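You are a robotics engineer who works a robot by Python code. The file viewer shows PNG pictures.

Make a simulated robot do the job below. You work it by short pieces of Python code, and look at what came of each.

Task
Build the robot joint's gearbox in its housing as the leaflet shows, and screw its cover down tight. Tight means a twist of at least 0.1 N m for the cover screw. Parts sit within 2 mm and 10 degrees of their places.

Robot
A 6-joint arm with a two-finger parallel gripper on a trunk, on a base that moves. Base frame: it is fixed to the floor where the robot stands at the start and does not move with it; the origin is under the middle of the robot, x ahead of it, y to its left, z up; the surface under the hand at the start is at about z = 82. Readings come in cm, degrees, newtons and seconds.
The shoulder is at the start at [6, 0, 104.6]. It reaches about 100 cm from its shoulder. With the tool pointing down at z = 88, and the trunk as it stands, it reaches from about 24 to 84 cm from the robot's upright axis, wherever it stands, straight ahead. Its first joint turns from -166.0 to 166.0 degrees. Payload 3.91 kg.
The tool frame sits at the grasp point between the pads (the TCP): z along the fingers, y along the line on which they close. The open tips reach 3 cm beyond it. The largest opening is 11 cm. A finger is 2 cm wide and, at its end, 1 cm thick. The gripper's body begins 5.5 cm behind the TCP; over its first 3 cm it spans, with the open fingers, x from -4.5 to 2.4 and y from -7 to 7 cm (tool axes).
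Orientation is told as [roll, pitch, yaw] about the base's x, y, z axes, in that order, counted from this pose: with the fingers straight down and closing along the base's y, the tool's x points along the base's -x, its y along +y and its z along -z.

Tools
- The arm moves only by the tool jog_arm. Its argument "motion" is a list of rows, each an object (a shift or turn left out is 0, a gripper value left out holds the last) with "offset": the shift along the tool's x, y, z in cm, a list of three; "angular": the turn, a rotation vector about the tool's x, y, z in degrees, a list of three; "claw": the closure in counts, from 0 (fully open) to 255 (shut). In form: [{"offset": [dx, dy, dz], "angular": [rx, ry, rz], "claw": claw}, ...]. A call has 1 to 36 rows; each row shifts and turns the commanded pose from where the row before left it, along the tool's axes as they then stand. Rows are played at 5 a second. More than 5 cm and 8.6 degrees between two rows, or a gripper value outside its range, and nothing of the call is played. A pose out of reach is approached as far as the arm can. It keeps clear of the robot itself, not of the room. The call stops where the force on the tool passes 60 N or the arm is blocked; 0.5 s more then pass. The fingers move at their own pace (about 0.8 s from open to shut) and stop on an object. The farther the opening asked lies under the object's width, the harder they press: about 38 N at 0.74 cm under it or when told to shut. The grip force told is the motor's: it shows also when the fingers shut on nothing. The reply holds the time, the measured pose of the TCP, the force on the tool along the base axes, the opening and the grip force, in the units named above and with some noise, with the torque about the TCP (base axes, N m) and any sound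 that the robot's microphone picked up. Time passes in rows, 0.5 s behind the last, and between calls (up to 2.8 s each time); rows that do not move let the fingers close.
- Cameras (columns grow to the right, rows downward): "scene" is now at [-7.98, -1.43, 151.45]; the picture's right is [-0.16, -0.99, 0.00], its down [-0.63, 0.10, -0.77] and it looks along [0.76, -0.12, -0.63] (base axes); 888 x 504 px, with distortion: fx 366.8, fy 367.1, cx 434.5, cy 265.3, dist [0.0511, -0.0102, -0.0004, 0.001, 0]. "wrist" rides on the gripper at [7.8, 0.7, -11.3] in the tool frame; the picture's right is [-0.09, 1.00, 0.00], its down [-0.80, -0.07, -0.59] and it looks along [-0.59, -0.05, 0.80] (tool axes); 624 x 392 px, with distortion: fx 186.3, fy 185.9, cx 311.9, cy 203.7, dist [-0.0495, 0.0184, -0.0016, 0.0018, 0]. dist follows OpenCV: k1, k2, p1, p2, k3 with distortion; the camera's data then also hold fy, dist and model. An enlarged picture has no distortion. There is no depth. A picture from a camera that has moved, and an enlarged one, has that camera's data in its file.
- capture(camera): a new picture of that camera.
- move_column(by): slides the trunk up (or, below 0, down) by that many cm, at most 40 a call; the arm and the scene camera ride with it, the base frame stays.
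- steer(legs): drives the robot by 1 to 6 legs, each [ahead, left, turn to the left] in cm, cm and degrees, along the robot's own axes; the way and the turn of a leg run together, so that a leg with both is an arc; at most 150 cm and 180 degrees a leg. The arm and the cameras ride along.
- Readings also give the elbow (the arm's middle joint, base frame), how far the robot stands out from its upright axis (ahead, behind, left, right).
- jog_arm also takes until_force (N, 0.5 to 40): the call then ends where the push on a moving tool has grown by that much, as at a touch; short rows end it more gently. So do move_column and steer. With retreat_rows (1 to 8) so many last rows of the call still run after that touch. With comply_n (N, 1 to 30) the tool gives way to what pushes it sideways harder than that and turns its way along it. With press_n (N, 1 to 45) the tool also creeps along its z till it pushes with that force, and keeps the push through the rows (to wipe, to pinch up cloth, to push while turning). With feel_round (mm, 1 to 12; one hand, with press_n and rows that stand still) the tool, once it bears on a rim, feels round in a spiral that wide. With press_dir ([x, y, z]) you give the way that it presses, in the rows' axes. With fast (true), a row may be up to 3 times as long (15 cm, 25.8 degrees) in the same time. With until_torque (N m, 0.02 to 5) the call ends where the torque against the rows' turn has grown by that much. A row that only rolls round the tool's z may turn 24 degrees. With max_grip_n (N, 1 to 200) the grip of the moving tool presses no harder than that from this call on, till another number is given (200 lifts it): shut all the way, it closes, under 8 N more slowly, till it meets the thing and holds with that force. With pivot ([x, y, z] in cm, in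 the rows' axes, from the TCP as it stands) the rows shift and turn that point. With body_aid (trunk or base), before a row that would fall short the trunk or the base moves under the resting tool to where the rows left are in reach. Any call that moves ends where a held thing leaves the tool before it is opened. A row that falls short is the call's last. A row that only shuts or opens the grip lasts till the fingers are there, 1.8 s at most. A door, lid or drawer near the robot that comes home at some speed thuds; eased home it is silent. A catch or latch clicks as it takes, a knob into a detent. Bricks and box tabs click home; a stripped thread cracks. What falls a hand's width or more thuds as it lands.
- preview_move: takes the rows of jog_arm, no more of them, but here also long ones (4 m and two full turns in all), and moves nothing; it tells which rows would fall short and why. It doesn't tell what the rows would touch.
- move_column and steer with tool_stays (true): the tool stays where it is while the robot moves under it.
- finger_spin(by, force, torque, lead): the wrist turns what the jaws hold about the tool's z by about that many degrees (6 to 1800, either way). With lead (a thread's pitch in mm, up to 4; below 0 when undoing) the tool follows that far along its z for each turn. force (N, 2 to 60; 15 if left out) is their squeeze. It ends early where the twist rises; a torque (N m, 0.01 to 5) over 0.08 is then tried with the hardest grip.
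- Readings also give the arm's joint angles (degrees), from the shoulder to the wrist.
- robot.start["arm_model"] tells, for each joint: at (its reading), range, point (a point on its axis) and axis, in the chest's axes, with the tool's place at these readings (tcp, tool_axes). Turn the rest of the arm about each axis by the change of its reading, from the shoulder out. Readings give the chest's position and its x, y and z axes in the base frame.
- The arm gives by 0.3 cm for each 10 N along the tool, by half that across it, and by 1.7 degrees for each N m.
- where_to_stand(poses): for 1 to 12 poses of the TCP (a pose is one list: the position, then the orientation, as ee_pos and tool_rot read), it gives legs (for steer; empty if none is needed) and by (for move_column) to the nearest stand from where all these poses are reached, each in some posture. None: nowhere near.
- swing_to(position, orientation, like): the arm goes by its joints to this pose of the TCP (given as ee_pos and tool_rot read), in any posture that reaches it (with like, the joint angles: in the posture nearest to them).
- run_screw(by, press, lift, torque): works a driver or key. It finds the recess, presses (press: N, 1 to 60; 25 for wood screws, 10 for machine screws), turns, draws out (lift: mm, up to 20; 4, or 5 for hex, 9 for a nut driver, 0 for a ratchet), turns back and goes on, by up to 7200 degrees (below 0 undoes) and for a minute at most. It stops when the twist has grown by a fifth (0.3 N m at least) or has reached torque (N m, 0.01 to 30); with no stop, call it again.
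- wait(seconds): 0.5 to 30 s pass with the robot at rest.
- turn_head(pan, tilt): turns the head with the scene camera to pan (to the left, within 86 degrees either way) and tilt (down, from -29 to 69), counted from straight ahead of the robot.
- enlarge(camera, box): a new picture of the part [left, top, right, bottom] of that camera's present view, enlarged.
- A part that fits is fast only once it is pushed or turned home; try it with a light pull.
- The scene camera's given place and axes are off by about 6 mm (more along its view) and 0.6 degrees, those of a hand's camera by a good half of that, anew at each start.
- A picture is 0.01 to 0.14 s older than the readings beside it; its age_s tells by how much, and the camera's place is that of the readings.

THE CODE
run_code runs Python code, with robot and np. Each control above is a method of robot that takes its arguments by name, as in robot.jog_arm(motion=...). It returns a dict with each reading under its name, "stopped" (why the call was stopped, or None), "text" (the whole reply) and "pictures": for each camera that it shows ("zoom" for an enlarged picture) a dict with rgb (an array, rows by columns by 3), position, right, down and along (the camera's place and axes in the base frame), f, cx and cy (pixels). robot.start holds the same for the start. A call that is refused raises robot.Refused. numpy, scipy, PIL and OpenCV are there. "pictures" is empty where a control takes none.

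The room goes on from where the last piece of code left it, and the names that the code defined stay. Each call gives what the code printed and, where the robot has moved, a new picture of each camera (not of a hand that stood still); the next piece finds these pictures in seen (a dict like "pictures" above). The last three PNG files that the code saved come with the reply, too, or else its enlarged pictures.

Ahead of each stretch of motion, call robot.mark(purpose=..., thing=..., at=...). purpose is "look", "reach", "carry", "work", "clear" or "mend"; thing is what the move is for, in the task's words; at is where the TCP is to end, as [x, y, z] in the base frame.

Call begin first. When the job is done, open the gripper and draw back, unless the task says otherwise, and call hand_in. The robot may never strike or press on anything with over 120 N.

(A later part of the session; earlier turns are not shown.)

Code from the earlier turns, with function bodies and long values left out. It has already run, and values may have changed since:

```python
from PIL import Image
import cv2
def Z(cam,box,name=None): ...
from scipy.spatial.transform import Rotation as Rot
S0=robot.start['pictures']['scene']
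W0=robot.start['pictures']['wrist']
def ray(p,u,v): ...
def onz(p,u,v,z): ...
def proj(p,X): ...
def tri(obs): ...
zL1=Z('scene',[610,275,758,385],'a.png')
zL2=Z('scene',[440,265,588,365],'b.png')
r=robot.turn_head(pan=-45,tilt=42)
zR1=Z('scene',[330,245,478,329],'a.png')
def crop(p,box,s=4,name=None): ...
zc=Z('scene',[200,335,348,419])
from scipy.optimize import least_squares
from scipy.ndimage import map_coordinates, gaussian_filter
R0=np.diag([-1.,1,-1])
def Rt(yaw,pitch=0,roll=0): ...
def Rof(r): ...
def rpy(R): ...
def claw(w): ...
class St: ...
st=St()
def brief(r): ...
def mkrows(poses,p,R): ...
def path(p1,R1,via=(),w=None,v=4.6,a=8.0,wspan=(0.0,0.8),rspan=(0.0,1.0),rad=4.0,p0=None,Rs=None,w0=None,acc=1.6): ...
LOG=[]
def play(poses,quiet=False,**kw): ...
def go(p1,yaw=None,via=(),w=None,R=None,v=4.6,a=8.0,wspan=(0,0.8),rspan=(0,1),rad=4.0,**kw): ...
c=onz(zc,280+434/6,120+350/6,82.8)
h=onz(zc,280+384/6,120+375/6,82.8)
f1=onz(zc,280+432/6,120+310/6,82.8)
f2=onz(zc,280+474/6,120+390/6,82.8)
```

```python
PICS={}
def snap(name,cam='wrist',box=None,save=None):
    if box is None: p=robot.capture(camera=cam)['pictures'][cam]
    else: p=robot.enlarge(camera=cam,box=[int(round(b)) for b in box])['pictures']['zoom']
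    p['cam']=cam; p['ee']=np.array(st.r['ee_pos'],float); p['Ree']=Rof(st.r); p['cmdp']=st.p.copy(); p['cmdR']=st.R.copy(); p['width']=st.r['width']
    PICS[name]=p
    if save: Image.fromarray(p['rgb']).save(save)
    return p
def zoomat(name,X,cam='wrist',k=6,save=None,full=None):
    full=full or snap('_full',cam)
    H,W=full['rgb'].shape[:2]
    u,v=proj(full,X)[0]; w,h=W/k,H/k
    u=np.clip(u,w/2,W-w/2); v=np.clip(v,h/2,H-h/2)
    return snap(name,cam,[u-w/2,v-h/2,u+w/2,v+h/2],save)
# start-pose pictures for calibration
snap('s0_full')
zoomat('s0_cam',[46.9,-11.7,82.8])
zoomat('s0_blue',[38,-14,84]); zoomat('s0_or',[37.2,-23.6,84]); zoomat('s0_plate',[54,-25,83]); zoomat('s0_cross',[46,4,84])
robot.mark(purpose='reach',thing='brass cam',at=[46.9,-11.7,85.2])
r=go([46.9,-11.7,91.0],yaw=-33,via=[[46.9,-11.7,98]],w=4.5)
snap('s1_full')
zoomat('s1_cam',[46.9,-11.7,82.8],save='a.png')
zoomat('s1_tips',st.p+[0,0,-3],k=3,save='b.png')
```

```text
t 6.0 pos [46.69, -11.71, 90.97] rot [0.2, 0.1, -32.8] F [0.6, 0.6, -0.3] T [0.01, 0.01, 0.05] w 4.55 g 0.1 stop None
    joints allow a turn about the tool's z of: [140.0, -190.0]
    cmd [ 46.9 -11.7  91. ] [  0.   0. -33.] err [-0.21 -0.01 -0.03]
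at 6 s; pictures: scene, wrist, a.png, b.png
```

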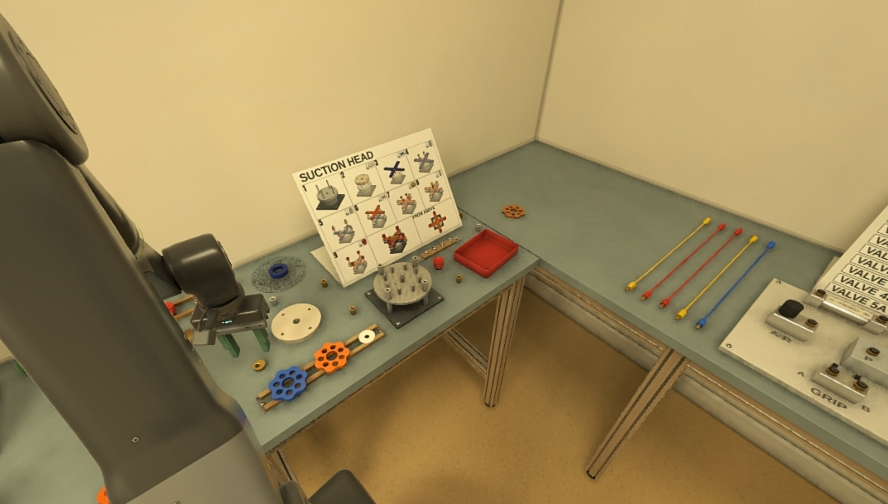

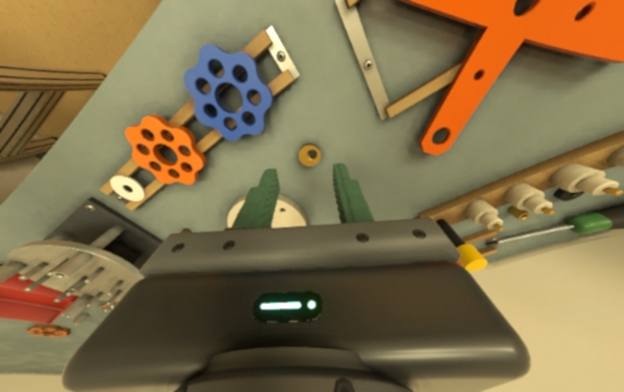

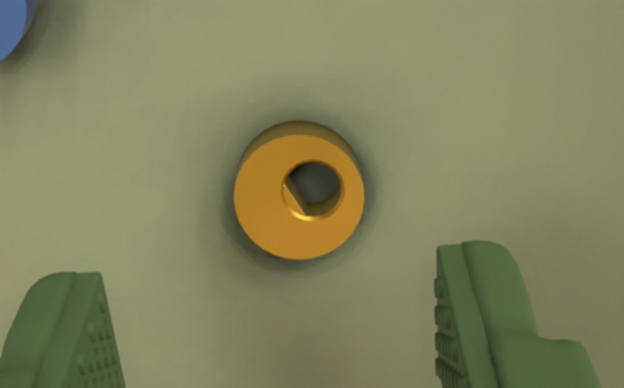

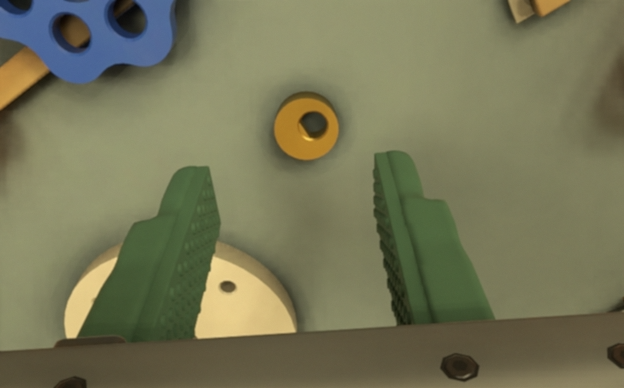

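```python
zoomat('s1_blue',[38,-14,84],k=3.5);zoomat('s1_or',[37.2,-23.6,84],k=4); zoomat('s1_wash',[36.2,-32.2,83.5]); zoomat('s1_cross',[48,-1,84],k=4); zoomat('s1_house',[41,-46.7,88],k=4)
def sheet(names,fn,cols=2):
    ims=[Image.fromarray(PICS[n]['rgb']) if isinstance(n,str) else n for n in names]
    w=max(i.width for i in ims);h=max(i.height for i in ims); rows=(len(ims)+cols-1)//cols
    S=Image.new('RGB',(w*cols,h*rows))
    for k,i in enumerate(ims): S.paste(i,((k%cols)*w,(k//cols)*h))
    S.save(fn)
sheet(['s0_cam','s0_blue','s0_or','s0_cross'],'a.png')
sheet(['s1_blue','s1_or','s1_wash','s1_house'],'b.png')
for n in ['s0_full','s0_cam','s1_full','s1_cam','s1_tips']:
    p=PICS[n]; Rc=np.array([p['right'],p['down'],p['along']]).T
    print(n,p['Ree'].T@(p['position']-p['ee']),Rot.from_matrix(p['Ree'].T@Rc).as_rotvec(degrees=True),p['position'],p['f'],p['cx'],p['cy'],p['rgb'].shape)
```

```text
s0_full [  7.77   0.66 -11.34] [-27.59 -30.08  91.43] [ 43.09  -1.16 118.53] 186.3 311.9 203.7 (392, 624, 3)
s0_cam [  7.77   0.66 -11.34] [-27.59 -30.08  91.43] [ 43.09  -1.16 118.53] 1038.4 651.0 768.5 (388, 624, 3)
s1_full [  7.65   0.82 -11.3 ] [-27.62 -30.22  91.48] [ 40.7   -6.92 102.29] 186.3 311.9 203.7 (392, 624, 3)
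s1_cam [  7.65   0.82 -11.3 ] [-27.62 -30.22  91.48] [ 40.7   -6.92 102.29] 1095.4 312.1 480.7 (388, 624, 3)
s1_tips [  7.65   0.82 -11.3 ] [-27.62 -30.22  91.48] [ 40.7   -6.92 102.29] 539.6 312.9 268.8 (388, 624, 3)
at 6 s; pictures: a.png, b.png
```

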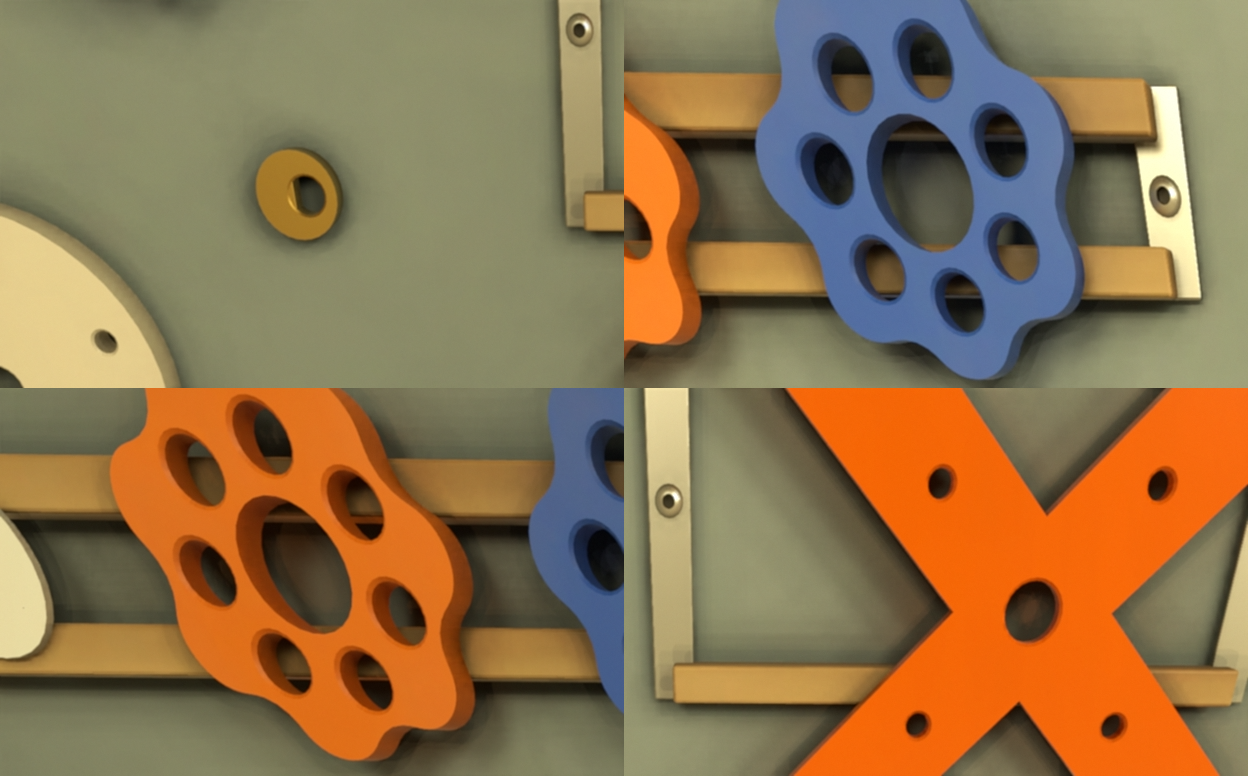

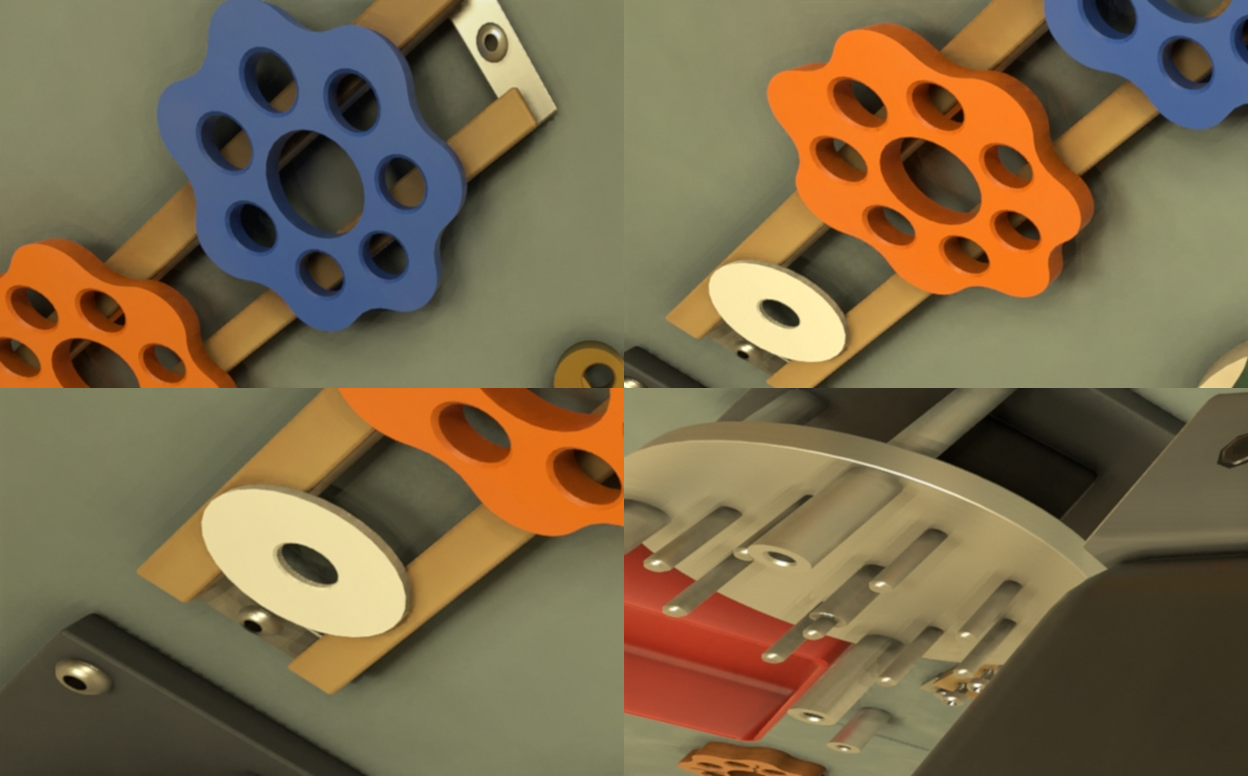

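```python
rr=robot.capture(camera='wrist'); print(rr.keys()); print(rr['text'])
def Rc_of(p):
    M=np.array([p['right'],p['down'],p['along']],float).T
    U,_,Vt=np.linalg.svd(M); return U@Vt
MOUNT_R=Rt(-0.05).T@Rc_of(W0); MOUNT_t=Rt(-0.05).T@(W0['position']-np.array([50.85,-1.85,107.18]))
print(MOUNT_t, MOUNT_R.T)
def toolpose(p):
    R=Rc_of(p)@MOUNT_R.T; return np.array(p['position'])-R@MOUNT_t,R
for n in ['s0_full','s1_full']:
    a,b=toolpose(PICS[n]); print(a,rpy(b))
CAL=dict(wrist=np.zeros(6),scene=np.zeros(6))   # dt (cm, camera axes), drot (deg, camera axes)
def camTR(p,cal=None):
    cal=CAL[p.get('cam','scene')] if cal is None else cal
    if '_R' not in p: p['_R']=Rc_of(p)
    R=p['_R']; return np.array(p['position'],float)+R@cal[:3], R@Rot.from_rotvec(cal[3:6],degrees=True).as_matrix()
def norm_xy(p,uv):
    uv=np.atleast_2d(np.array(uv,float))
    if 'dist' in p:
        K=np.array([[p['f'],0,p['cx']],[0,p.get('fy',p['f']),p['cy']],[0,0,1]])
        return cv2.undistortPointsIter(uv[:,None,:],K,np.array(p['dist']),None,None,(3,50,1e-9))[:,0]
    return (uv-[p['cx'],p['cy']])/p['f']
def back(p,uv,z,cal=None):
    o,R=camTR(p,cal); xy=norm_xy(p,uv); d=np.c_[xy,np.ones(len(xy))]@R.T
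    return o+d*((z-o[2])/d[:,2])[:,None]
def pj(p,X,cal=None):
    o,R=camTR(p,cal); c=(np.atleast_2d(X)-o)@R
    if 'dist' in p:
        K=np.array([[p['f'],0,p['cx']],[0,p.get('fy',p['f']),p['cy']],[0,0,1]])
        return cv2.projectPoints(c,np.zeros(3),np.zeros(3),K,np.array(p['dist']))[0][:,0]
    return c[:,:2]/c[:,2:]*p['f']+[p['cx'],p['cy']]
def ortho(p,c,z,half=2.0,n=600,cal=None):
    # top view: up = +x, left = +y
    g=(np.arange(n)-(n-1)/2)*2*half/n
    X=c[0]-g[:,None]+0*g[None,:]; Y=c[1]-g[None,:]+0*g[:,None]
    uv=pj(p,np.c_[X.ravel(),Y.ravel(),np.full(n*n,z)],cal).reshape(n,n,2).astype(np.float32)
    return Image.fromarray(cv2.remap(p['rgb'],uv[...,0],uv[...,1],cv2.INTER_CUBIC))
def o2w(c,half,n,u,v): return np.array([c[0]-(v-(n-1)/2)*2*half/n, c[1]-(u-(n-1)/2)*2*half/n])
def fitc(P,r=None):
    P=P[:,:2]; c=P.mean(0); A=np.c_[2*(P-c),np.ones(len(P))]; s=np.linalg.lstsq(A,((P-c)**2).sum(1),rcond=None)[0]
    x0=np.r_[c+s[:2],np.sqrt(abs(s[2]+s[0]**2+s[1]**2))]
    f=(lambda x:np.linalg.norm(P-x[:2],axis=1)-(x[2] if r is None else r))
    s=least_squares(f,x0,loss='cauchy',f_scale=0.008)
    x=s.x.copy()
    if r is not None: x[2]=r
    return x,f(s.x)
def edges(p,c,r,z,win=0.12,arcs=((0,360),),n=90,sig=0.8,pol=None):
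    if '_g' not in p: p['_g']=gaussian_filter(p['rgb'].astype(float),(sig,sig,0))
    A=np.concatenate([np.linspace(a,b,max(3,int(n*(b-a)/360)),endpoint=False) for a,b in arcs]); t=np.linspace(-win,win,41)
    out=[];H,W=p['rgb'].shape[:2]
    for a in np.radians(A):
        X=np.c_[c[0]+(r+t)*np.cos(a),c[1]+(r+t)*np.sin(a),np.full(len(t),z)]; uv=pj(p,X)
        if uv.min()<1 or uv[:,0].max()>W-2 or uv[:,1].max()>H-2: continue
        I=np.stack([map_coordinates(p['_g'][...,k],[uv[:,1],uv[:,0]],order=1) for k in range(3)],1)
        d=np.gradient(gaussian_filter(I,(1.2,0)),axis=0)
        g=np.linalg.norm(d,axis=1) if pol is None else d@np.array(pol,float)
        i=np.argmax(g[1:-1])+1
        den=g[i-1]-2*g[i]+g[i+1]; dl=0 if den>=0 else np.clip(0.5*(g[i-1]-g[i+1])/den,-1,1)
        out.append(uv[i]+dl*(uv[i+1]-uv[i-1])/2)
    return np.array(out)
def circle(p,c,r,z,wins=(0.2,0.08,0.05),arcs=((0,360),),fixr=False,pol=None,n=90):
    x=np.r_[c[:2],r]
    for w in wins:
        uv=edges(p,x[:2],x[2],z,w,arcs,n,pol=pol); x,res=fitc(back(p,uv,z),r if fixr else None)
    ok=np.abs(res)<0.02
    return dict(c=x[:2],r=x[2],z=z,uv=uv[ok],inl=ok.mean(),rms=res[ok].std(),p=p)
def show(p,cs,s=2,box=None):
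    im=cv2.resize(p['rgb'],None,fx=s,fy=s,interpolation=cv2.INTER_CUBIC)
    a=np.linspace(0,2*np.pi,48,endpoint=False)
    for c in cs:
        if isinstance(c,dict): c=(c['c'][0],c['c'][1],c['z'],c['r'])
        for u,v in pj(p,np.c_[c[0]+c[3]*np.cos(a),c[1]+c[3]*np.sin(a),np.full(len(a),c[2])]):
            if abs(u)<5000 and abs(v)<5000: cv2.circle(im,(int(round((u+.5)*s-.5)),int(round((v+.5)*s-.5))),1,(255,0,255),-1)
    im=Image.fromarray(im)
    return im if box is None else im.crop([b*s for b in box])
def pc(c): print('c',np.round(c['c'],3).tolist(),'r %.3f z %.2f inl %.2f rms %.4f'%(c['r'],c['z'],c['inl'],c['rms']))
p=PICS['s1_cam']; c1=circle(p,back(p,(299,197),82.8)[0],1.2,82.8); pc(c1)
p0=PICS['s0_cam']; c0=circle(p0,back(p0,(296,194),82.8)[0],1.2,82.8); pc(c0)
sheet([show(p,[c1],3,(200,100,400,280)),show(p0,[c0],3,(200,100,400,280))],'a.png')
print(tri([(p,299,197),(p0,296,194)]))
```

```text
dict_keys(['stopped', 'text', 'taken', 'pictures'])
taken
[  7.76   0.66 -11.35] [[-0.09  1.   -0.  ]
 [-0.8  -0.07 -0.59]
 [-0.59 -0.05  0.81]]
[ 50.84  -1.83 107.17] [-0.01  0.05 -0.05]
[ 46.89 -11.67  90.95] [  0.14  -0.06 -32.83]
c [46.789, -11.902] r 1.209 z 82.80 inl 1.00 rms 0.0041
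c [46.78, -12.302] r 1.212 z 82.80 inl 0.99 rms 0.0055
(array([ 46.62, -11.89,  83.5 ]), [0.19, 0.19])
at 6 s; pictures: a.png
```

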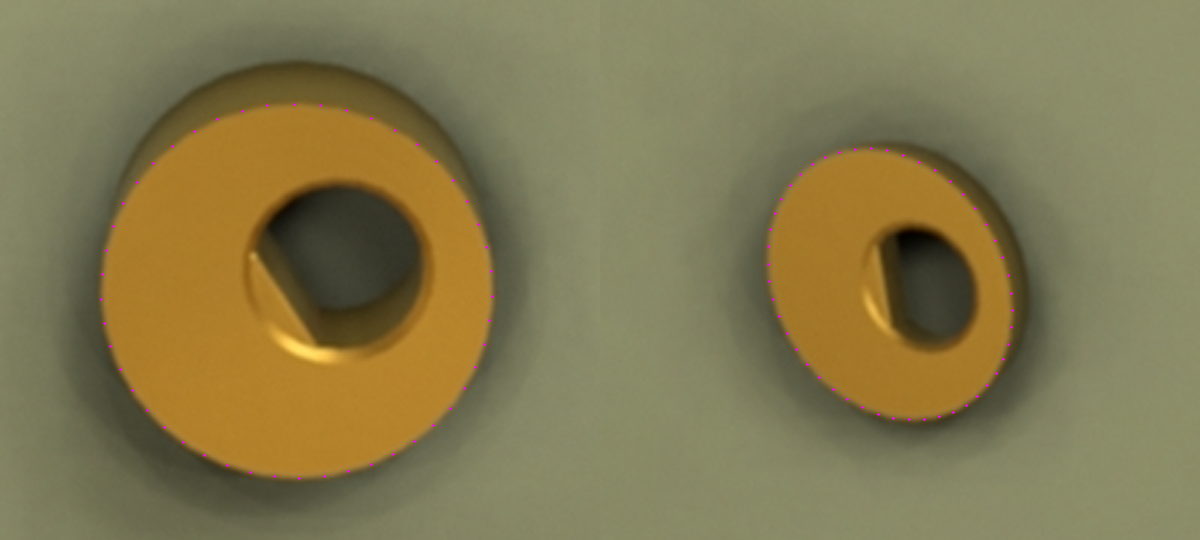

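```python
FE={}  # feature -> list of circle measurements
FE['cam']=[c0,c1]
def addc(name,pn,uv,r,z,**k):
    p=PICS[pn]; c=circle(p,back(p,uv,z)[0],r,z,**k); FE.setdefault(name,[]).append(c); print(name,pn,end=' '); pc(c); return c
a=addc('blue','s0_blue',(297,183),1.22,83.8); b=addc('blue','s1_blue',(315,182),1.22,83.8)
c=addc('or','s0_or',(294,176),1.22,83.8); d=addc('or','s1_or',(306,180),1.22,83.8)
e=addc('wash','s1_wash',(305,174),1.8,83.2)
sheet([show(x['p'],[x],2,(180,80,420,280)) for x in (a,b,c,d,e)],'a.png',3)
p=snap('s1_tipL','wrist',[230,150,334,215]); q=snap('s1_tipR','wrist',[300,150,404,215])
sheet([show(p,[],2,(100,60,400,388)),show(q,[],2,(150,40,450,368))],'b.png')
```

```text
blue s0_blue c [37.847, -14.333] r 1.230 z 83.80 inl 1.00 rms 0.0052
blue s1_blue c [37.844, -13.953] r 1.230 z 83.80 inl 1.00 rms 0.0054
or s0_or c [36.917, -23.914] r 1.232 z 83.80 inl 1.00 rms 0.0063
or s1_or c [36.914, -23.56] r 1.235 z 83.80 inl 0.98 rms 0.0068
wash s1_wash c [35.987, -32.215] r 1.834 z 83.20 inl 0.96 rms 0.0087
at 6 s; pictures: a.png, b.png
```

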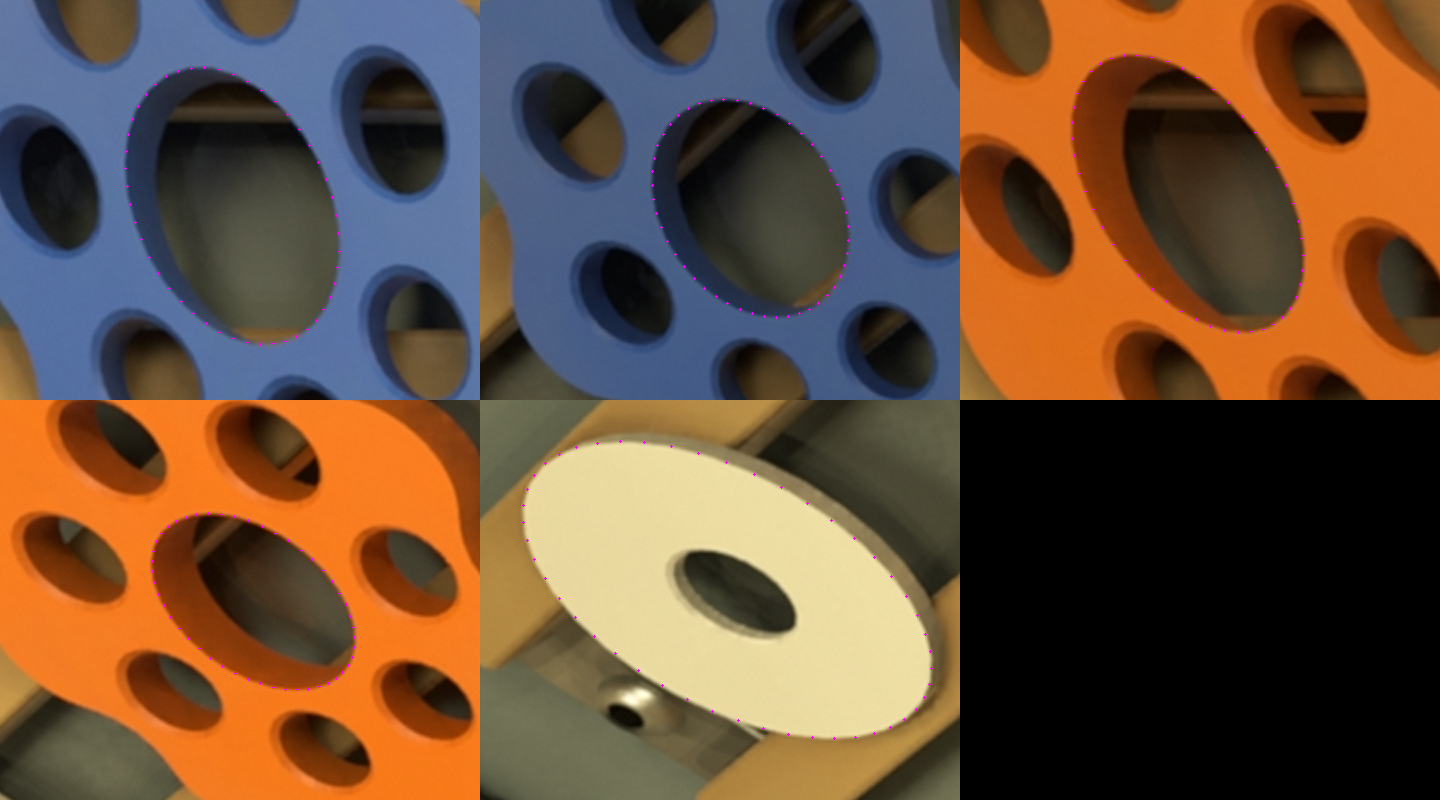

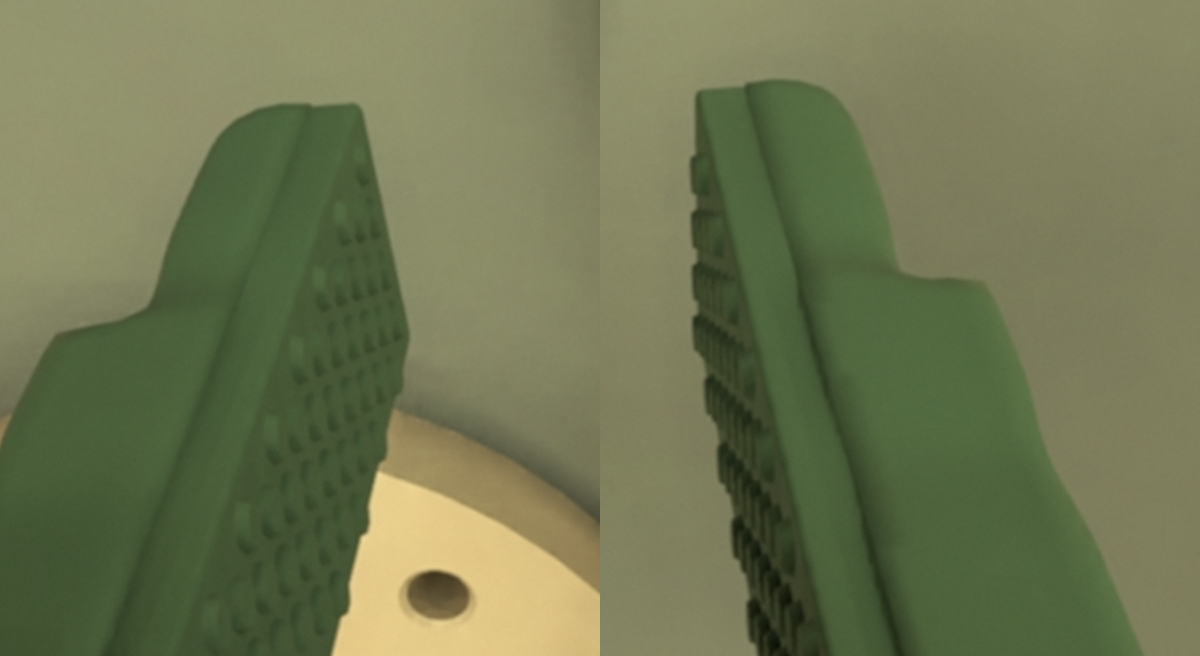

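```python
def pj_tool(p,Xt,cal=None):
    t,R=toolpose(p); return pj(p,t+np.atleast_2d(Xt)@R.T,cal)
FING=[(PICS['s1_tipL'],(280,111.3),(1,-1),4.55),(PICS['s1_tipL'],(304.5,229),(-1,-1),4.55),(PICS['s1_tipR'],(198.6,85.5),(1,1),4.55)]
ZPRIOR={}
def BA(names=None,verbose=True,pose_sig=(0.02,0.03),fing=True,setcal=True):
    names=[n for n in (names or FE) if len(FE[n])>=2]
    keys=sorted({tuple(np.round(c['p']['position'],2)) for n in names for c in FE[n] if c['p']['cam']=='wrist'})
    kid={k:i for i,k in enumerate(keys)}
    x0=np.r_[CAL['wrist'],1.0,0.05,np.concatenate([np.r_[FE[n][-1]['c'],FE[n][-1]['z'],FE[n][-1]['r']] for n in names]),np.zeros(6*len(keys))]
    off=8+4*len(names)
    def res(x):
        cal=x[:6]; out=[cal[:3]/0.3,cal[3:]/0.35,[(x[6]-1.0)/0.05,(x[7]-0.05)/0.05]]
        for i,n in enumerate(names):
            f=x[8+4*i:12+4*i]
            if n in ZPRIOR: out.append([(f[2]-ZPRIOR[n][0])/ZPRIOR[n][1]])
            for c in FE[n]:
                if c['p']['cam']!='wrist': continue
                k=kid[tuple(np.round(c['p']['position'],2))]
                uv=c['uv'][::max(1,len(c['uv'])//24)]
                P=back(c['p'],uv,f[2],cal+x[off+6*k:off+6*k+6]); out.append((np.linalg.norm(P[:,:2]-f[:2],axis=1)-f[3])/0.015)
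        d=x[off:].reshape(-1,6); out+= [(d[:,:3]/pose_sig[0]).ravel(),(d[:,3:]/pose_sig[1]).ravel()]
        if fing:
            for p,uv,(sx,sy),w in FING: out.append((pj_tool(p,[sx*x[6],sy*(w/2+x[7]),3],cal)[0]-uv)/2.0)
        return np.concatenate(out)
    s=least_squares(res,x0); x=s.x; cov=np.linalg.pinv(s.jac.T@s.jac); sd=np.sqrt(np.diag(cov))
    if setcal: CAL['wrist']=x[:6].copy()
    o={n:x[8+4*i:12+4*i] for i,n in enumerate(names)}
    if verbose:
        print('cal',np.round(x[:8],3).tolist(),'sd',np.round(sd[:8],3).tolist(),'chi',np.round(np.sqrt(np.mean(s.fun**2)),2))
        for i,n in enumerate(names): print(' ',n,np.round(o[n],3).tolist(),np.round(sd[8+4*i:12+4*i],3).tolist())
        print(' pose dev rms',np.round(np.sqrt((x[off:].reshape(-1,6)**2).mean(0)),3).tolist())
    return o
for p,uv,(sx,sy),w in FING: print(pj_tool(p,[sx,sy*(w/2+.05),3]),uv)
o=BA(fing=False); o=BA()
```

```text
[[324.73 119.8 ]] (280, 111.3)
[[347.76 238.08]] (304.5, 229)
[[232.24  93.04]] (198.6, 85.5)
cal [0.146, 0.182, 0.133, -0.251, 0.344, 0.299, 1.0, 0.05] sd [0.137, 0.214, 0.258, 0.183, 0.249, 0.288, 0.05, 0.05] chi 0.33
  cam [47.158, -11.818, 83.019, 1.2] [0.133, 0.151, 0.31, 0.004]
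  blue [38.276, -13.875, 83.845, 1.223] [0.132, 0.144, 0.332, 0.008]
  or [37.383, -23.26, 84.0, 1.214] [0.169, 0.183, 0.319, 0.006]
 pose dev rms [0.002, 0.002, 0.0, 0.004, 0.006, 0.004]
cal [0.381, -0.039, 0.288, -0.426, 0.634, -0.128, 0.975, 0.084] sd [0.052, 0.042, 0.18, 0.145, 0.198, 0.173, 0.021, 0.029] chi 0.37
  cam [47.308, -11.559, 82.807, 1.199] [0.072, 0.071, 0.194, 0.004]
  blue [38.454, -13.684, 83.637, 1.221] [0.066, 0.09, 0.216, 0.007]
  or [37.651, -23.036, 83.834, 1.211] [0.074, 0.115, 0.193, 0.005]
 pose dev rms [0.003, 0.004, 0.004, 0.003, 0.007, 0.006]
at 6 s; pictures: none, as the robot has not moved
```

```python
def settle():
    p=snap('_full'); t,R=toolpose(p); return t,R
p=PICS['s1_cam']; cc=circle(p,o['cam'][:2],1.2,82.8); pc(cc)
ch=circle(p,cc['c']+[0.04,0.3],0.58,82.8,wins=(0.06,0.04,0.03)); pc(ch); print(np.degrees(np.arctan2(*(cc['c']-ch['c'])[::-1])),np.linalg.norm(cc['c']-ch['c']))
ortho(p,cc['c'],82.8,1.5,600).save('b.png')
robot.mark(purpose='reach',thing='brass cam',at=[47.3,-11.57,85.3])
r=go([47.3,-11.58,85.3],yaw=-33,via=[[47.3,-11.58,88]],w=3.6,v=2.0,until_force=6)
t,R=settle(); print(t,rpy(R))
p=zoomat('s2_cam',[47.3,-11.56,82.8],save='a.png')
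zoomat('s2_blue',[38.4,-13.7,83.7],k=3);zoomat('s2_or',[37.6,-23.1,83.7],k=4)
```

```text
c [47.317, -11.557] r 1.198 z 82.80 inl 1.00 rms 0.0034
c [47.353, -11.265] r 0.578 z 82.80 inl 0.88 rms 0.0065
-96.89677131392 0.29434134318555016
t 8.8 pos [47.25, -11.55, 85.37] rot [-0.1, -0.2, -32.8] F [0.8, 0.2, -0.5] T [-0.01, -0.03, -0.01] w 3.65 g 0.0 stop None
    joints allow a turn about the tool's z of: [140.0, -200.0]
    cmd [ 47.3  -11.58  85.3 ] [  0.   0. -33.] err [-0.05  0.03  0.07]
[ 47.3  -11.42  85.34] [ -0.09  -0.22 -32.78]
at 9 s; pictures: scene, wrist, b.png, a.png
```

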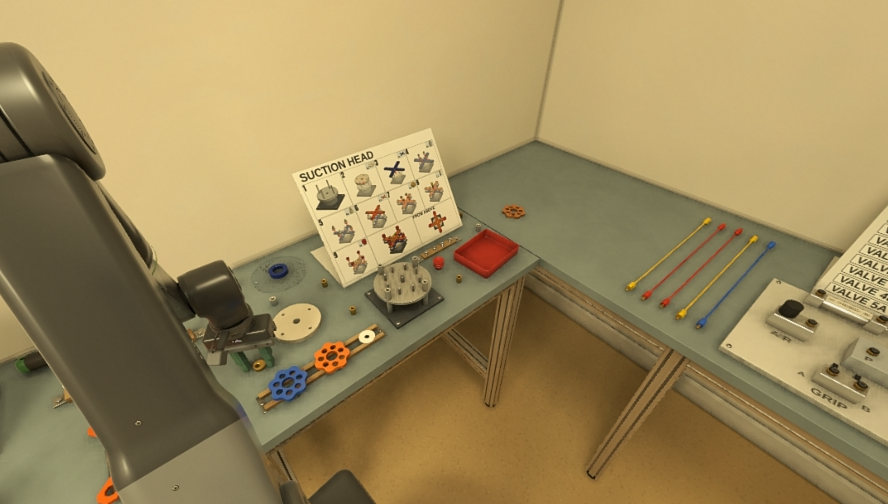

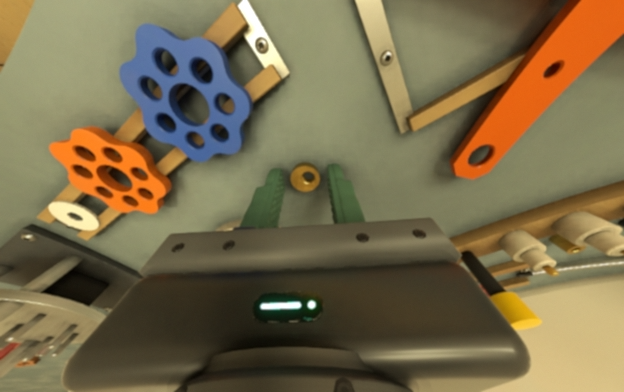

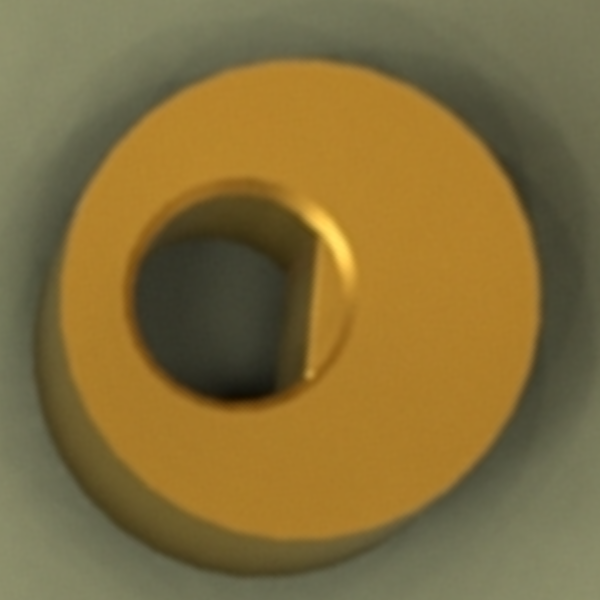

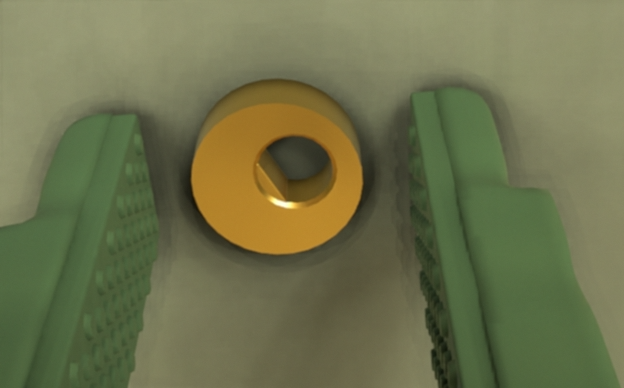

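```python
def addf(name,pn,f,**k):
    p=PICS[pn]; c=circle(p,f[:2],f[3],f[2],**k); FE.setdefault(name,[]).append(c); print(name,pn,end=' '); pc(c); return c
a=addf('cam','s2_cam',o['cam'],wins=(0.1,0.06,0.04)); b=addf('blue','s2_blue',o['blue']); c=addf('or','s2_or',o['or'])
o=BA()
for n in ['s0_full','s1_cam','s2_cam','s2_blue','s2_or']: print(n,PICS[n]['position'],PICS[n]['age_s'])
p=snap('s2_now'); print(toolpose(p)[0], toolpose(seen['wrist'])[0])
sheet([show(x['p'],[x],2,(180,70,420,280)) for x in (a,b,c)],'a.png',3)
```

```text
cam s2_cam c [47.285, -11.465] r 1.202 z 82.81 inl 1.00 rms 0.0031
blue s2_blue c [38.396, -13.621] r 1.228 z 83.64 inl 1.00 rms 0.0047
or s2_or c [37.618, -22.961] r 1.213 z 83.83 inl 1.00 rms 0.0064
cal [0.343, -0.008, 0.301, -0.311, 0.768, -0.105, 0.973, 0.082] sd [0.042, 0.036, 0.155, 0.102, 0.163, 0.16, 0.02, 0.026] chi 0.39
  cam [47.28, -11.492, 82.845, 1.196] [0.064, 0.056, 0.157, 0.003]
  blue [38.455, -13.596, 83.761, 1.213] [0.058, 0.064, 0.146, 0.003]
  or [37.649, -22.999, 83.802, 1.21] [0.068, 0.082, 0.144, 0.003]
 pose dev rms [0.014, 0.018, 0.027, 0.017, 0.014, 0.007]
s0_full [ 43.09  -1.16 118.53] 0.051
s1_cam [ 40.7   -6.92 102.29] 0.023
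s2_cam [41.11 -6.62 96.66] 0.049
s2_blue [41.11 -6.62 96.66] 0.049
s2_or [41.11 -6.62 96.66] 0.049
[ 47.3  -11.42  85.34] [ 47.3  -11.42  85.34]
at 9 s; pictures: a.png
```

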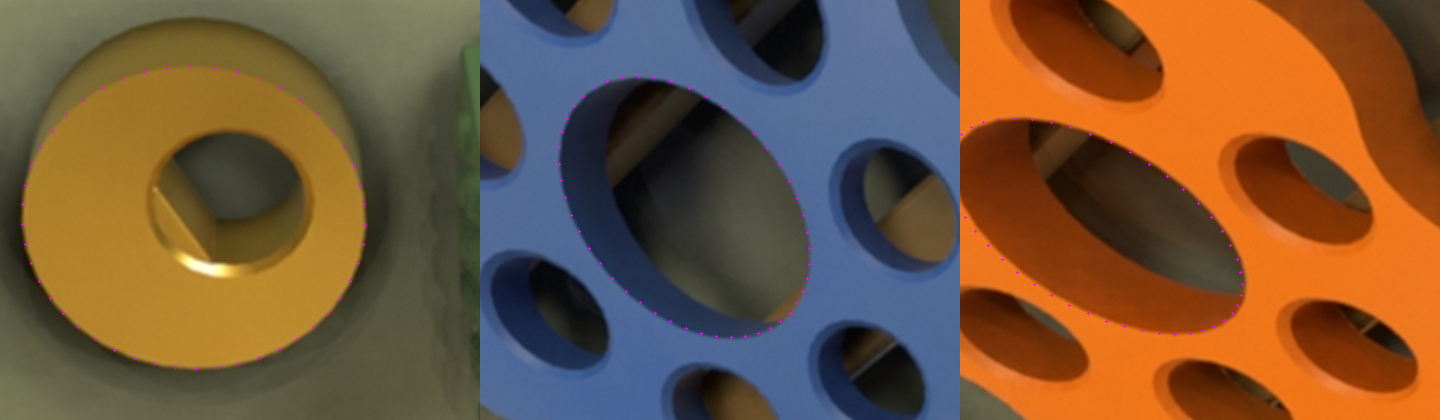

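```python
def grip(w,n=1,**kw): return play([(st.p.copy(),st.R.copy(),w)]*n,**kw)
def tri2(obs):
    A=np.zeros((3,3));b=np.zeros(3);rs=[]
    for p,u,v in obs:
        o_,R=camTR(p); d=R@np.r_[norm_xy(p,(u,v))[0],1]; d/=np.linalg.norm(d); rs.append((o_,d)); M=np.eye(3)-np.outer(d,d);A+=M;b+=M@o_
    X=np.linalg.solve(A,b); return X,[round(float(np.linalg.norm(np.cross(X-a,d))),3) for a,d in rs]
print(tri2([(PICS['s1_house'],151,169),(zR1,345,268)]),tri2([(PICS['s1_house'],191,244),(zR1,432,179)]))
r=grip(1.4)
robot.mark(purpose='carry',thing='brass cam',at=[41.3,-46.6,90.5])
r=go([41.3,-46.6,97.0],yaw=-31,via=[[47.3,-11.58,97.5]],rad=8)
t,R=settle(); print(t,rpy(R))
zoomat('h1_house',[41.3,-46.6,88],k=3,save='a.png')
zoomat('h1_shaft',[41.3,-46.6,90],k=6,save='b.png')
```

```text
(array([ 38.71, -40.4 ,  90.35]), [0.064, 0.064]) (array([ 40.66, -46.46,  89.77]), [0.0, 0.0])
t 10.1 pos [47.23, -11.53, 85.41] rot [-0.1, -0.1, -32.8] F [0.8, 0.4, 0.2] T [-0.01, 0.02, 0.02] w 2.25 g 37.2 stop None
    mean force: [0.01, -0.11, -0.11] | joints allow a turn about the tool's z of: [140.0, -200.0]
    cmd [ 47.3  -11.58  85.3 ] [  0.   0. -33.] err [-0.07  0.05  0.11]
t 13.1 pos [41.31, -46.79, 96.94] rot [0.0, 0.0, -31.2] F [0.3, 0.7, -0.4] T [0.02, 0.01, 0.0] w 2.25 g 37.5 stop None
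    joints allow a turn about the tool's z of: [180.0, -150.0]
    cmd [ 41.3 -46.6  97. ] [  0.   0. -31.] err [ 0.01 -0.19 -0.06]
[ 41.32 -46.65  96.91] [  0.1   -0.14 -31.3 ]
at 13 s; pictures: scene, wrist, a.png, b.png
```

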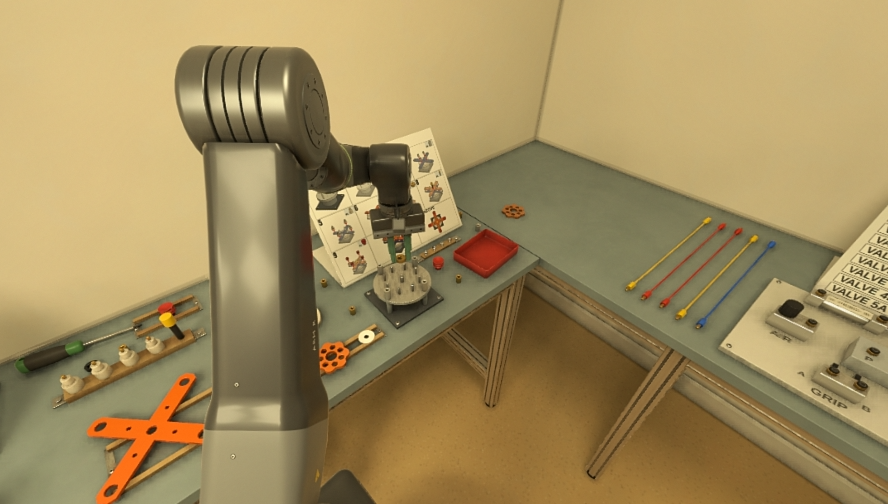

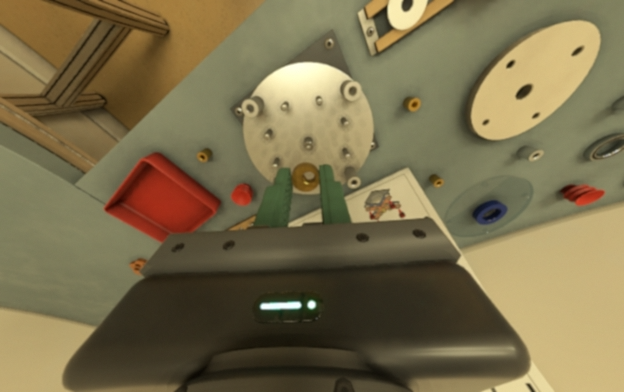

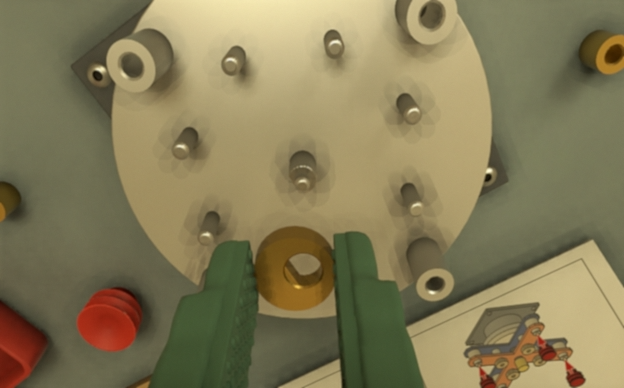

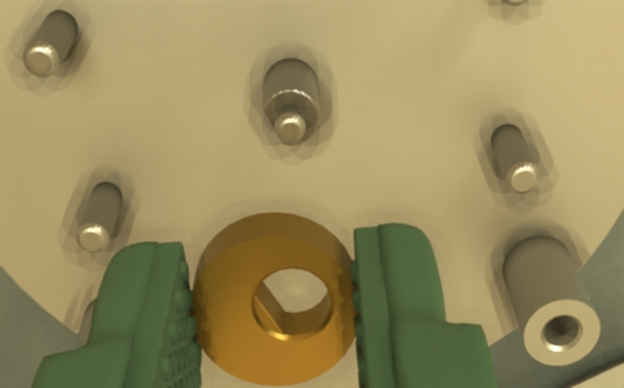

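```python
crop(PICS['h1_shaft'],(235,40,350,160),7,'a.png')
zoomat('h1_p1',[38.9,-40.4,90.3]); zoomat('h1_p2',[35,-48.4,90.3]); zoomat('h1_p3',[47,-44.6,90.3]); zoomat('h1_r4',[45.3,-34.4,83.8]); zoomat('h1_r6',[34.6,-60.8,83.8]); zoomat('h1_r5',[58.7,-34.6,83.8]); zoomat('h1_wash',[36.7,-31.5,83.2],k=4)
sheet(['h1_p1','h1_p2','h1_p3','h1_r4','h1_r6','h1_wash'],'b.png')
zoomat('h1_sc',[41,-46.6,91],cam='scene',save='c.png')
```

```text
at 13 s; pictures: a.png, b.png, c.png
```

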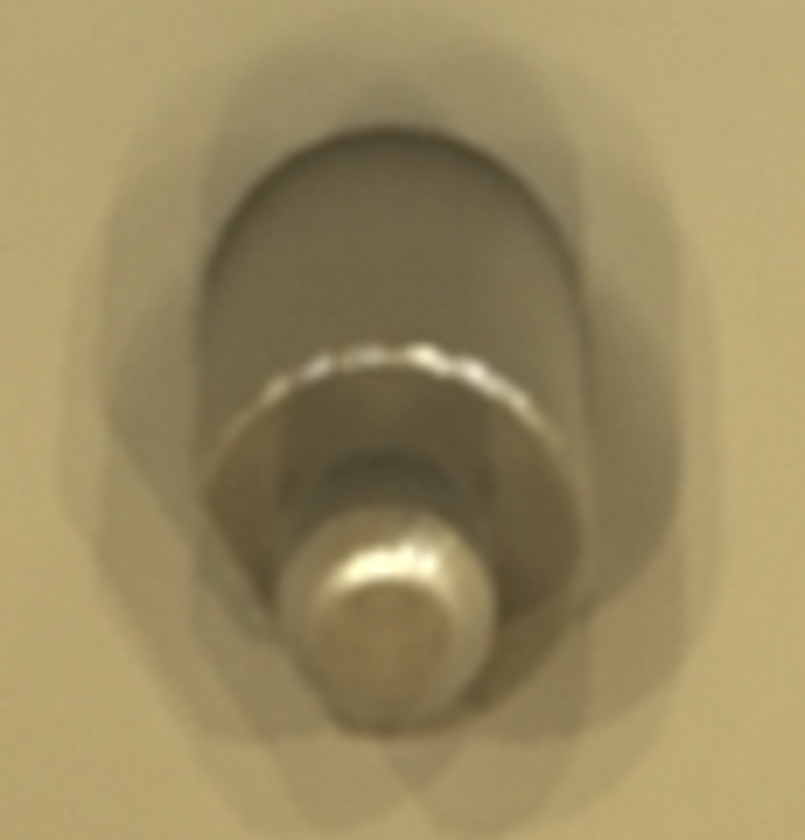

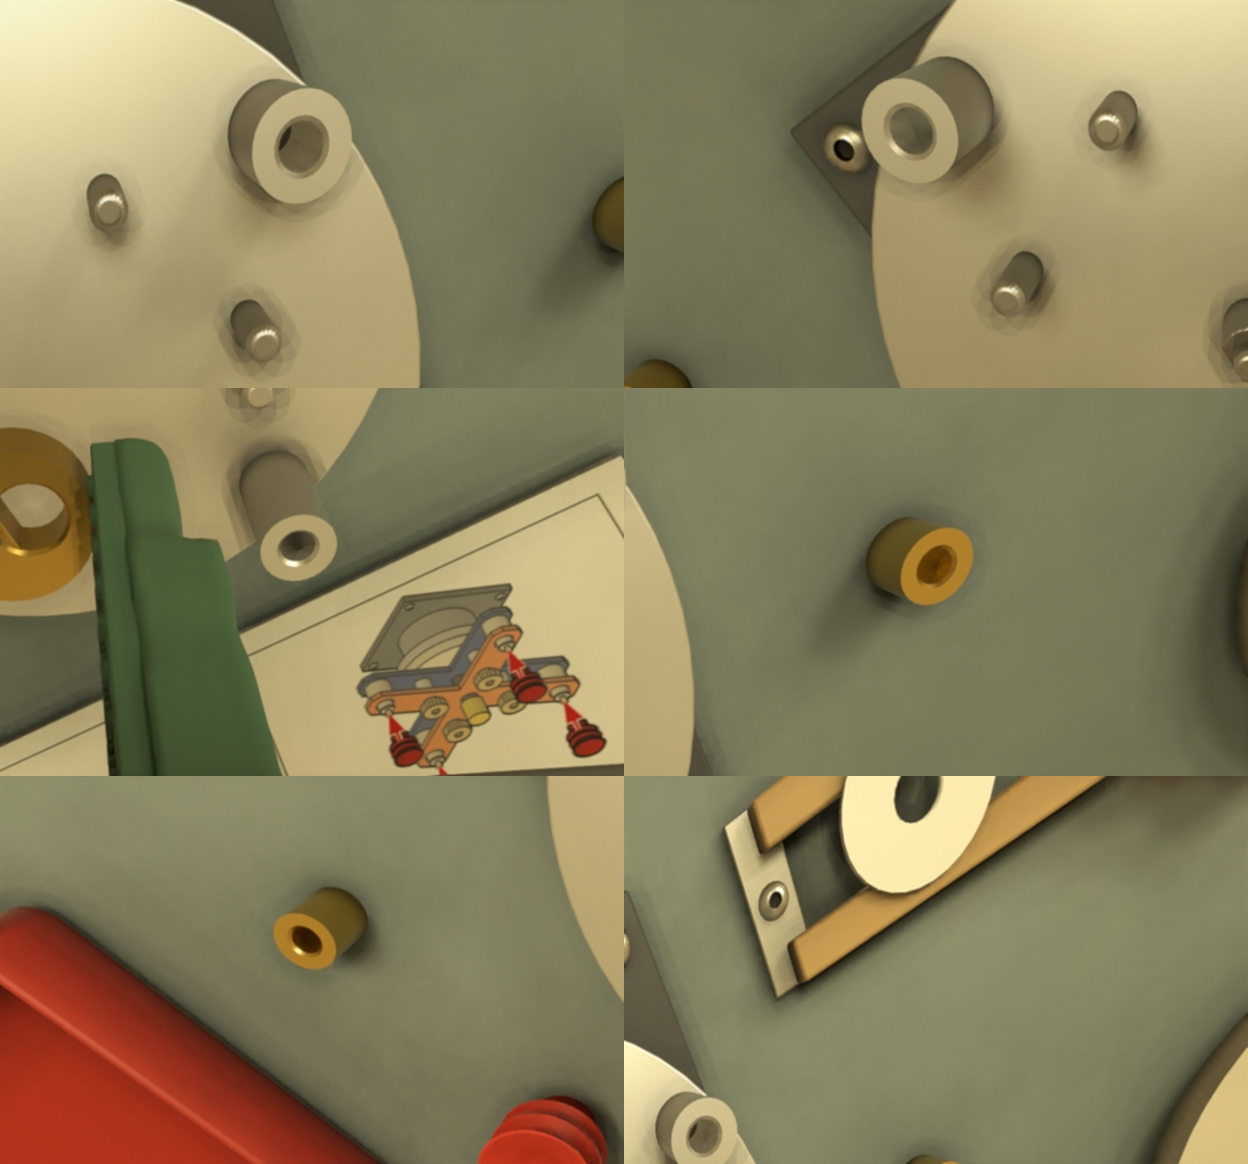

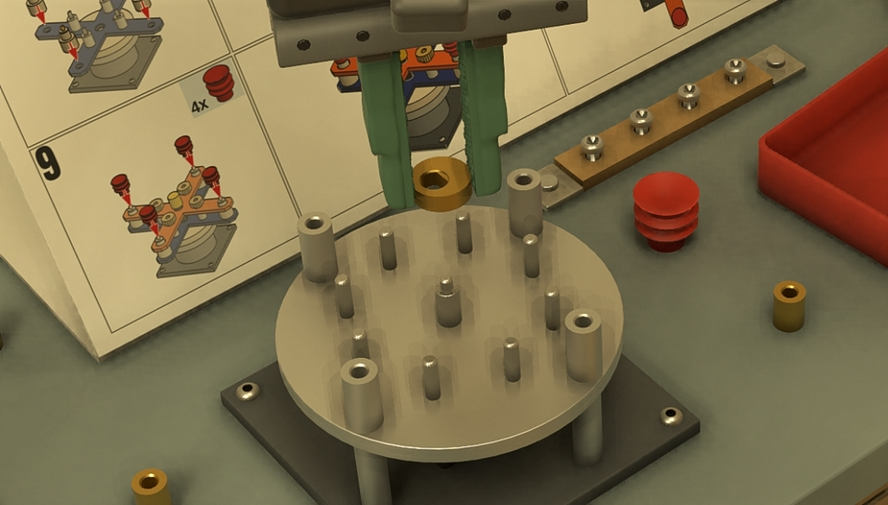

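```python
zp=90.3
a=addc('p1','h1_p1',(302,145),0.7,zp,wins=(0.1,0.06,0.04),pol=(-1,-1,-1)); b=addc('p2','h1_p2',(286,131),0.7,zp,wins=(0.1,0.06,0.04),pol=(-1,-1,-1)); c=addc('p3','h1_p3',(298,160),0.7,zp,wins=(0.1,0.06,0.04),pol=(-1,-1,-1))
d=addc('r4','h1_r4',(313,178),0.65,83.7,wins=(0.1,0.06,0.04),pol=(-1,0,0.3)); e=addc('r6','h1_r6',(305,165),0.65,83.7,wins=(0.1,0.06,0.04),pol=(-1,0,0.3))
sheet([show(x['p'],[x],2,(200,70,400,240)) for x in (a,b,c,d,e)],'a.png',3)
P=np.array([a['c'],b['c'],c['c']]); C=(P[1]+P[2])/2; print(C,np.linalg.norm(P-C,axis=1),np.degrees(np.arctan2(*(P-C)[:,::-1].T)))
p=PICS['h1_shaft']
# heights along the shaft axis
def zalong(p,uv,c,r=0):
    # height at which the pixel's ray passes at distance r in front of the vertical axis through c
    o_,R=camTR(p); d=R@np.r_[norm_xy(p,uv)[0],1]; hd=np.linalg.norm(d[:2]); u=d[:2]/hd
    s=((np.array(c[:2])-o_[:2])@u-r)/hd; X=o_+s*d; return X[2], float(np.cross(u,X[:2]-c[:2]))
f=lambda u,v:(235+(u+.5)/7-.5,40+(v+.5)/7-.5)
print('base',zalong(p,f(392,128),C,0.5),'shoulder',zalong(p,f(392,352),C,0.48),'tip',zalong(p,f(385,642),C,0))
print('widths',np.linalg.norm(np.diff(back(p,[f(198,400),f(592,400)],88.5),axis=0)),np.linalg.norm(np.diff(back(p,[f(278,610),f(497,610)],89.7),axis=0)))
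A,B=back(p,[f(203,497),f(268,607)],89.2); print(np.degrees(np.arctan2(*(B-A)[1::-1]))-90)
t,R=toolpose(p)
hc=circle(p,back(p,(276,311),94.4)[0],1.2,94.4,wins=(0.1,0.06,0.04),arcs=((-90,30),(95,200))); pc(hc)
o_,_=camTR(p); zz=o_[2]-(o_[2]-94.4)*1.196/hc['r']; print(zz)
hc=circle(p,back(p,(276,311),zz)[0],1.2,zz,wins=(0.1,0.06,0.04),arcs=((-90,30),(95,200))); pc(hc)
hh=circle(p,back(p,(293,305),zz)[0],0.58,zz,wins=(0.06,0.04,0.03)); pc(hh)
print('cam in tool',R.T@(np.r_[hc['c'],zz]-t),'hole',R.T@(np.r_[hh['c'],zz]-t),'dir',np.degrees(np.arctan2(*(hc['c']-hh['c'])[::-1])),np.linalg.norm(hc['c']-hh['c']))
sheet([show(p,[hc,hh],3,(180,200,380,388)),ortho(p,C,89.2,1.0,560)],'b.png')
```

```text
p1 h1_p1 c [38.745, -39.942] r 0.703 z 90.30 inl 0.99 rms 0.0029
p2 h1_p2 c [34.67, -47.759] r 0.702 z 90.30 inl 1.00 rms 0.0031
p3 h1_p3 c [46.607, -44.021] r 0.709 z 90.30 inl 1.00 rms 0.0035
r4 h1_r4 c [45.528, -33.874] r 0.703 z 83.70 inl 1.00 rms 0.0034
r6 h1_r6 c [34.715, -59.851] r 0.699 z 83.70 inl 1.00 rms 0.0055
[ 40.64 -45.89] [6.24 6.25 6.25] [ 107.67 -162.61   17.39]
base (np.float64(87.65966409665745), -0.002779259439213838) shoulder (np.float64(89.35484834215126), 0.004626338685022741) tip (np.float64(89.99860506656623), -0.003939956114992954)
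widths 1.0012320443780252 0.5309608548031249
-96.65423420790972
c [41.336, -46.648] r 1.192 z 94.40 inl 0.98 rms 0.0031
94.35846416916299
c [41.354, -46.662] r 1.196 z 94.36 inl 0.98 rms 0.0031
c [41.385, -46.378] r 0.574 z 94.36 inl 0.88 rms 0.0081
cam in tool [-0.03 -0.    2.55] hole [0.09 0.26 2.55] dir -96.05136430872119 0.28623077838646516
at 13 s; pictures: a.png, b.png
```

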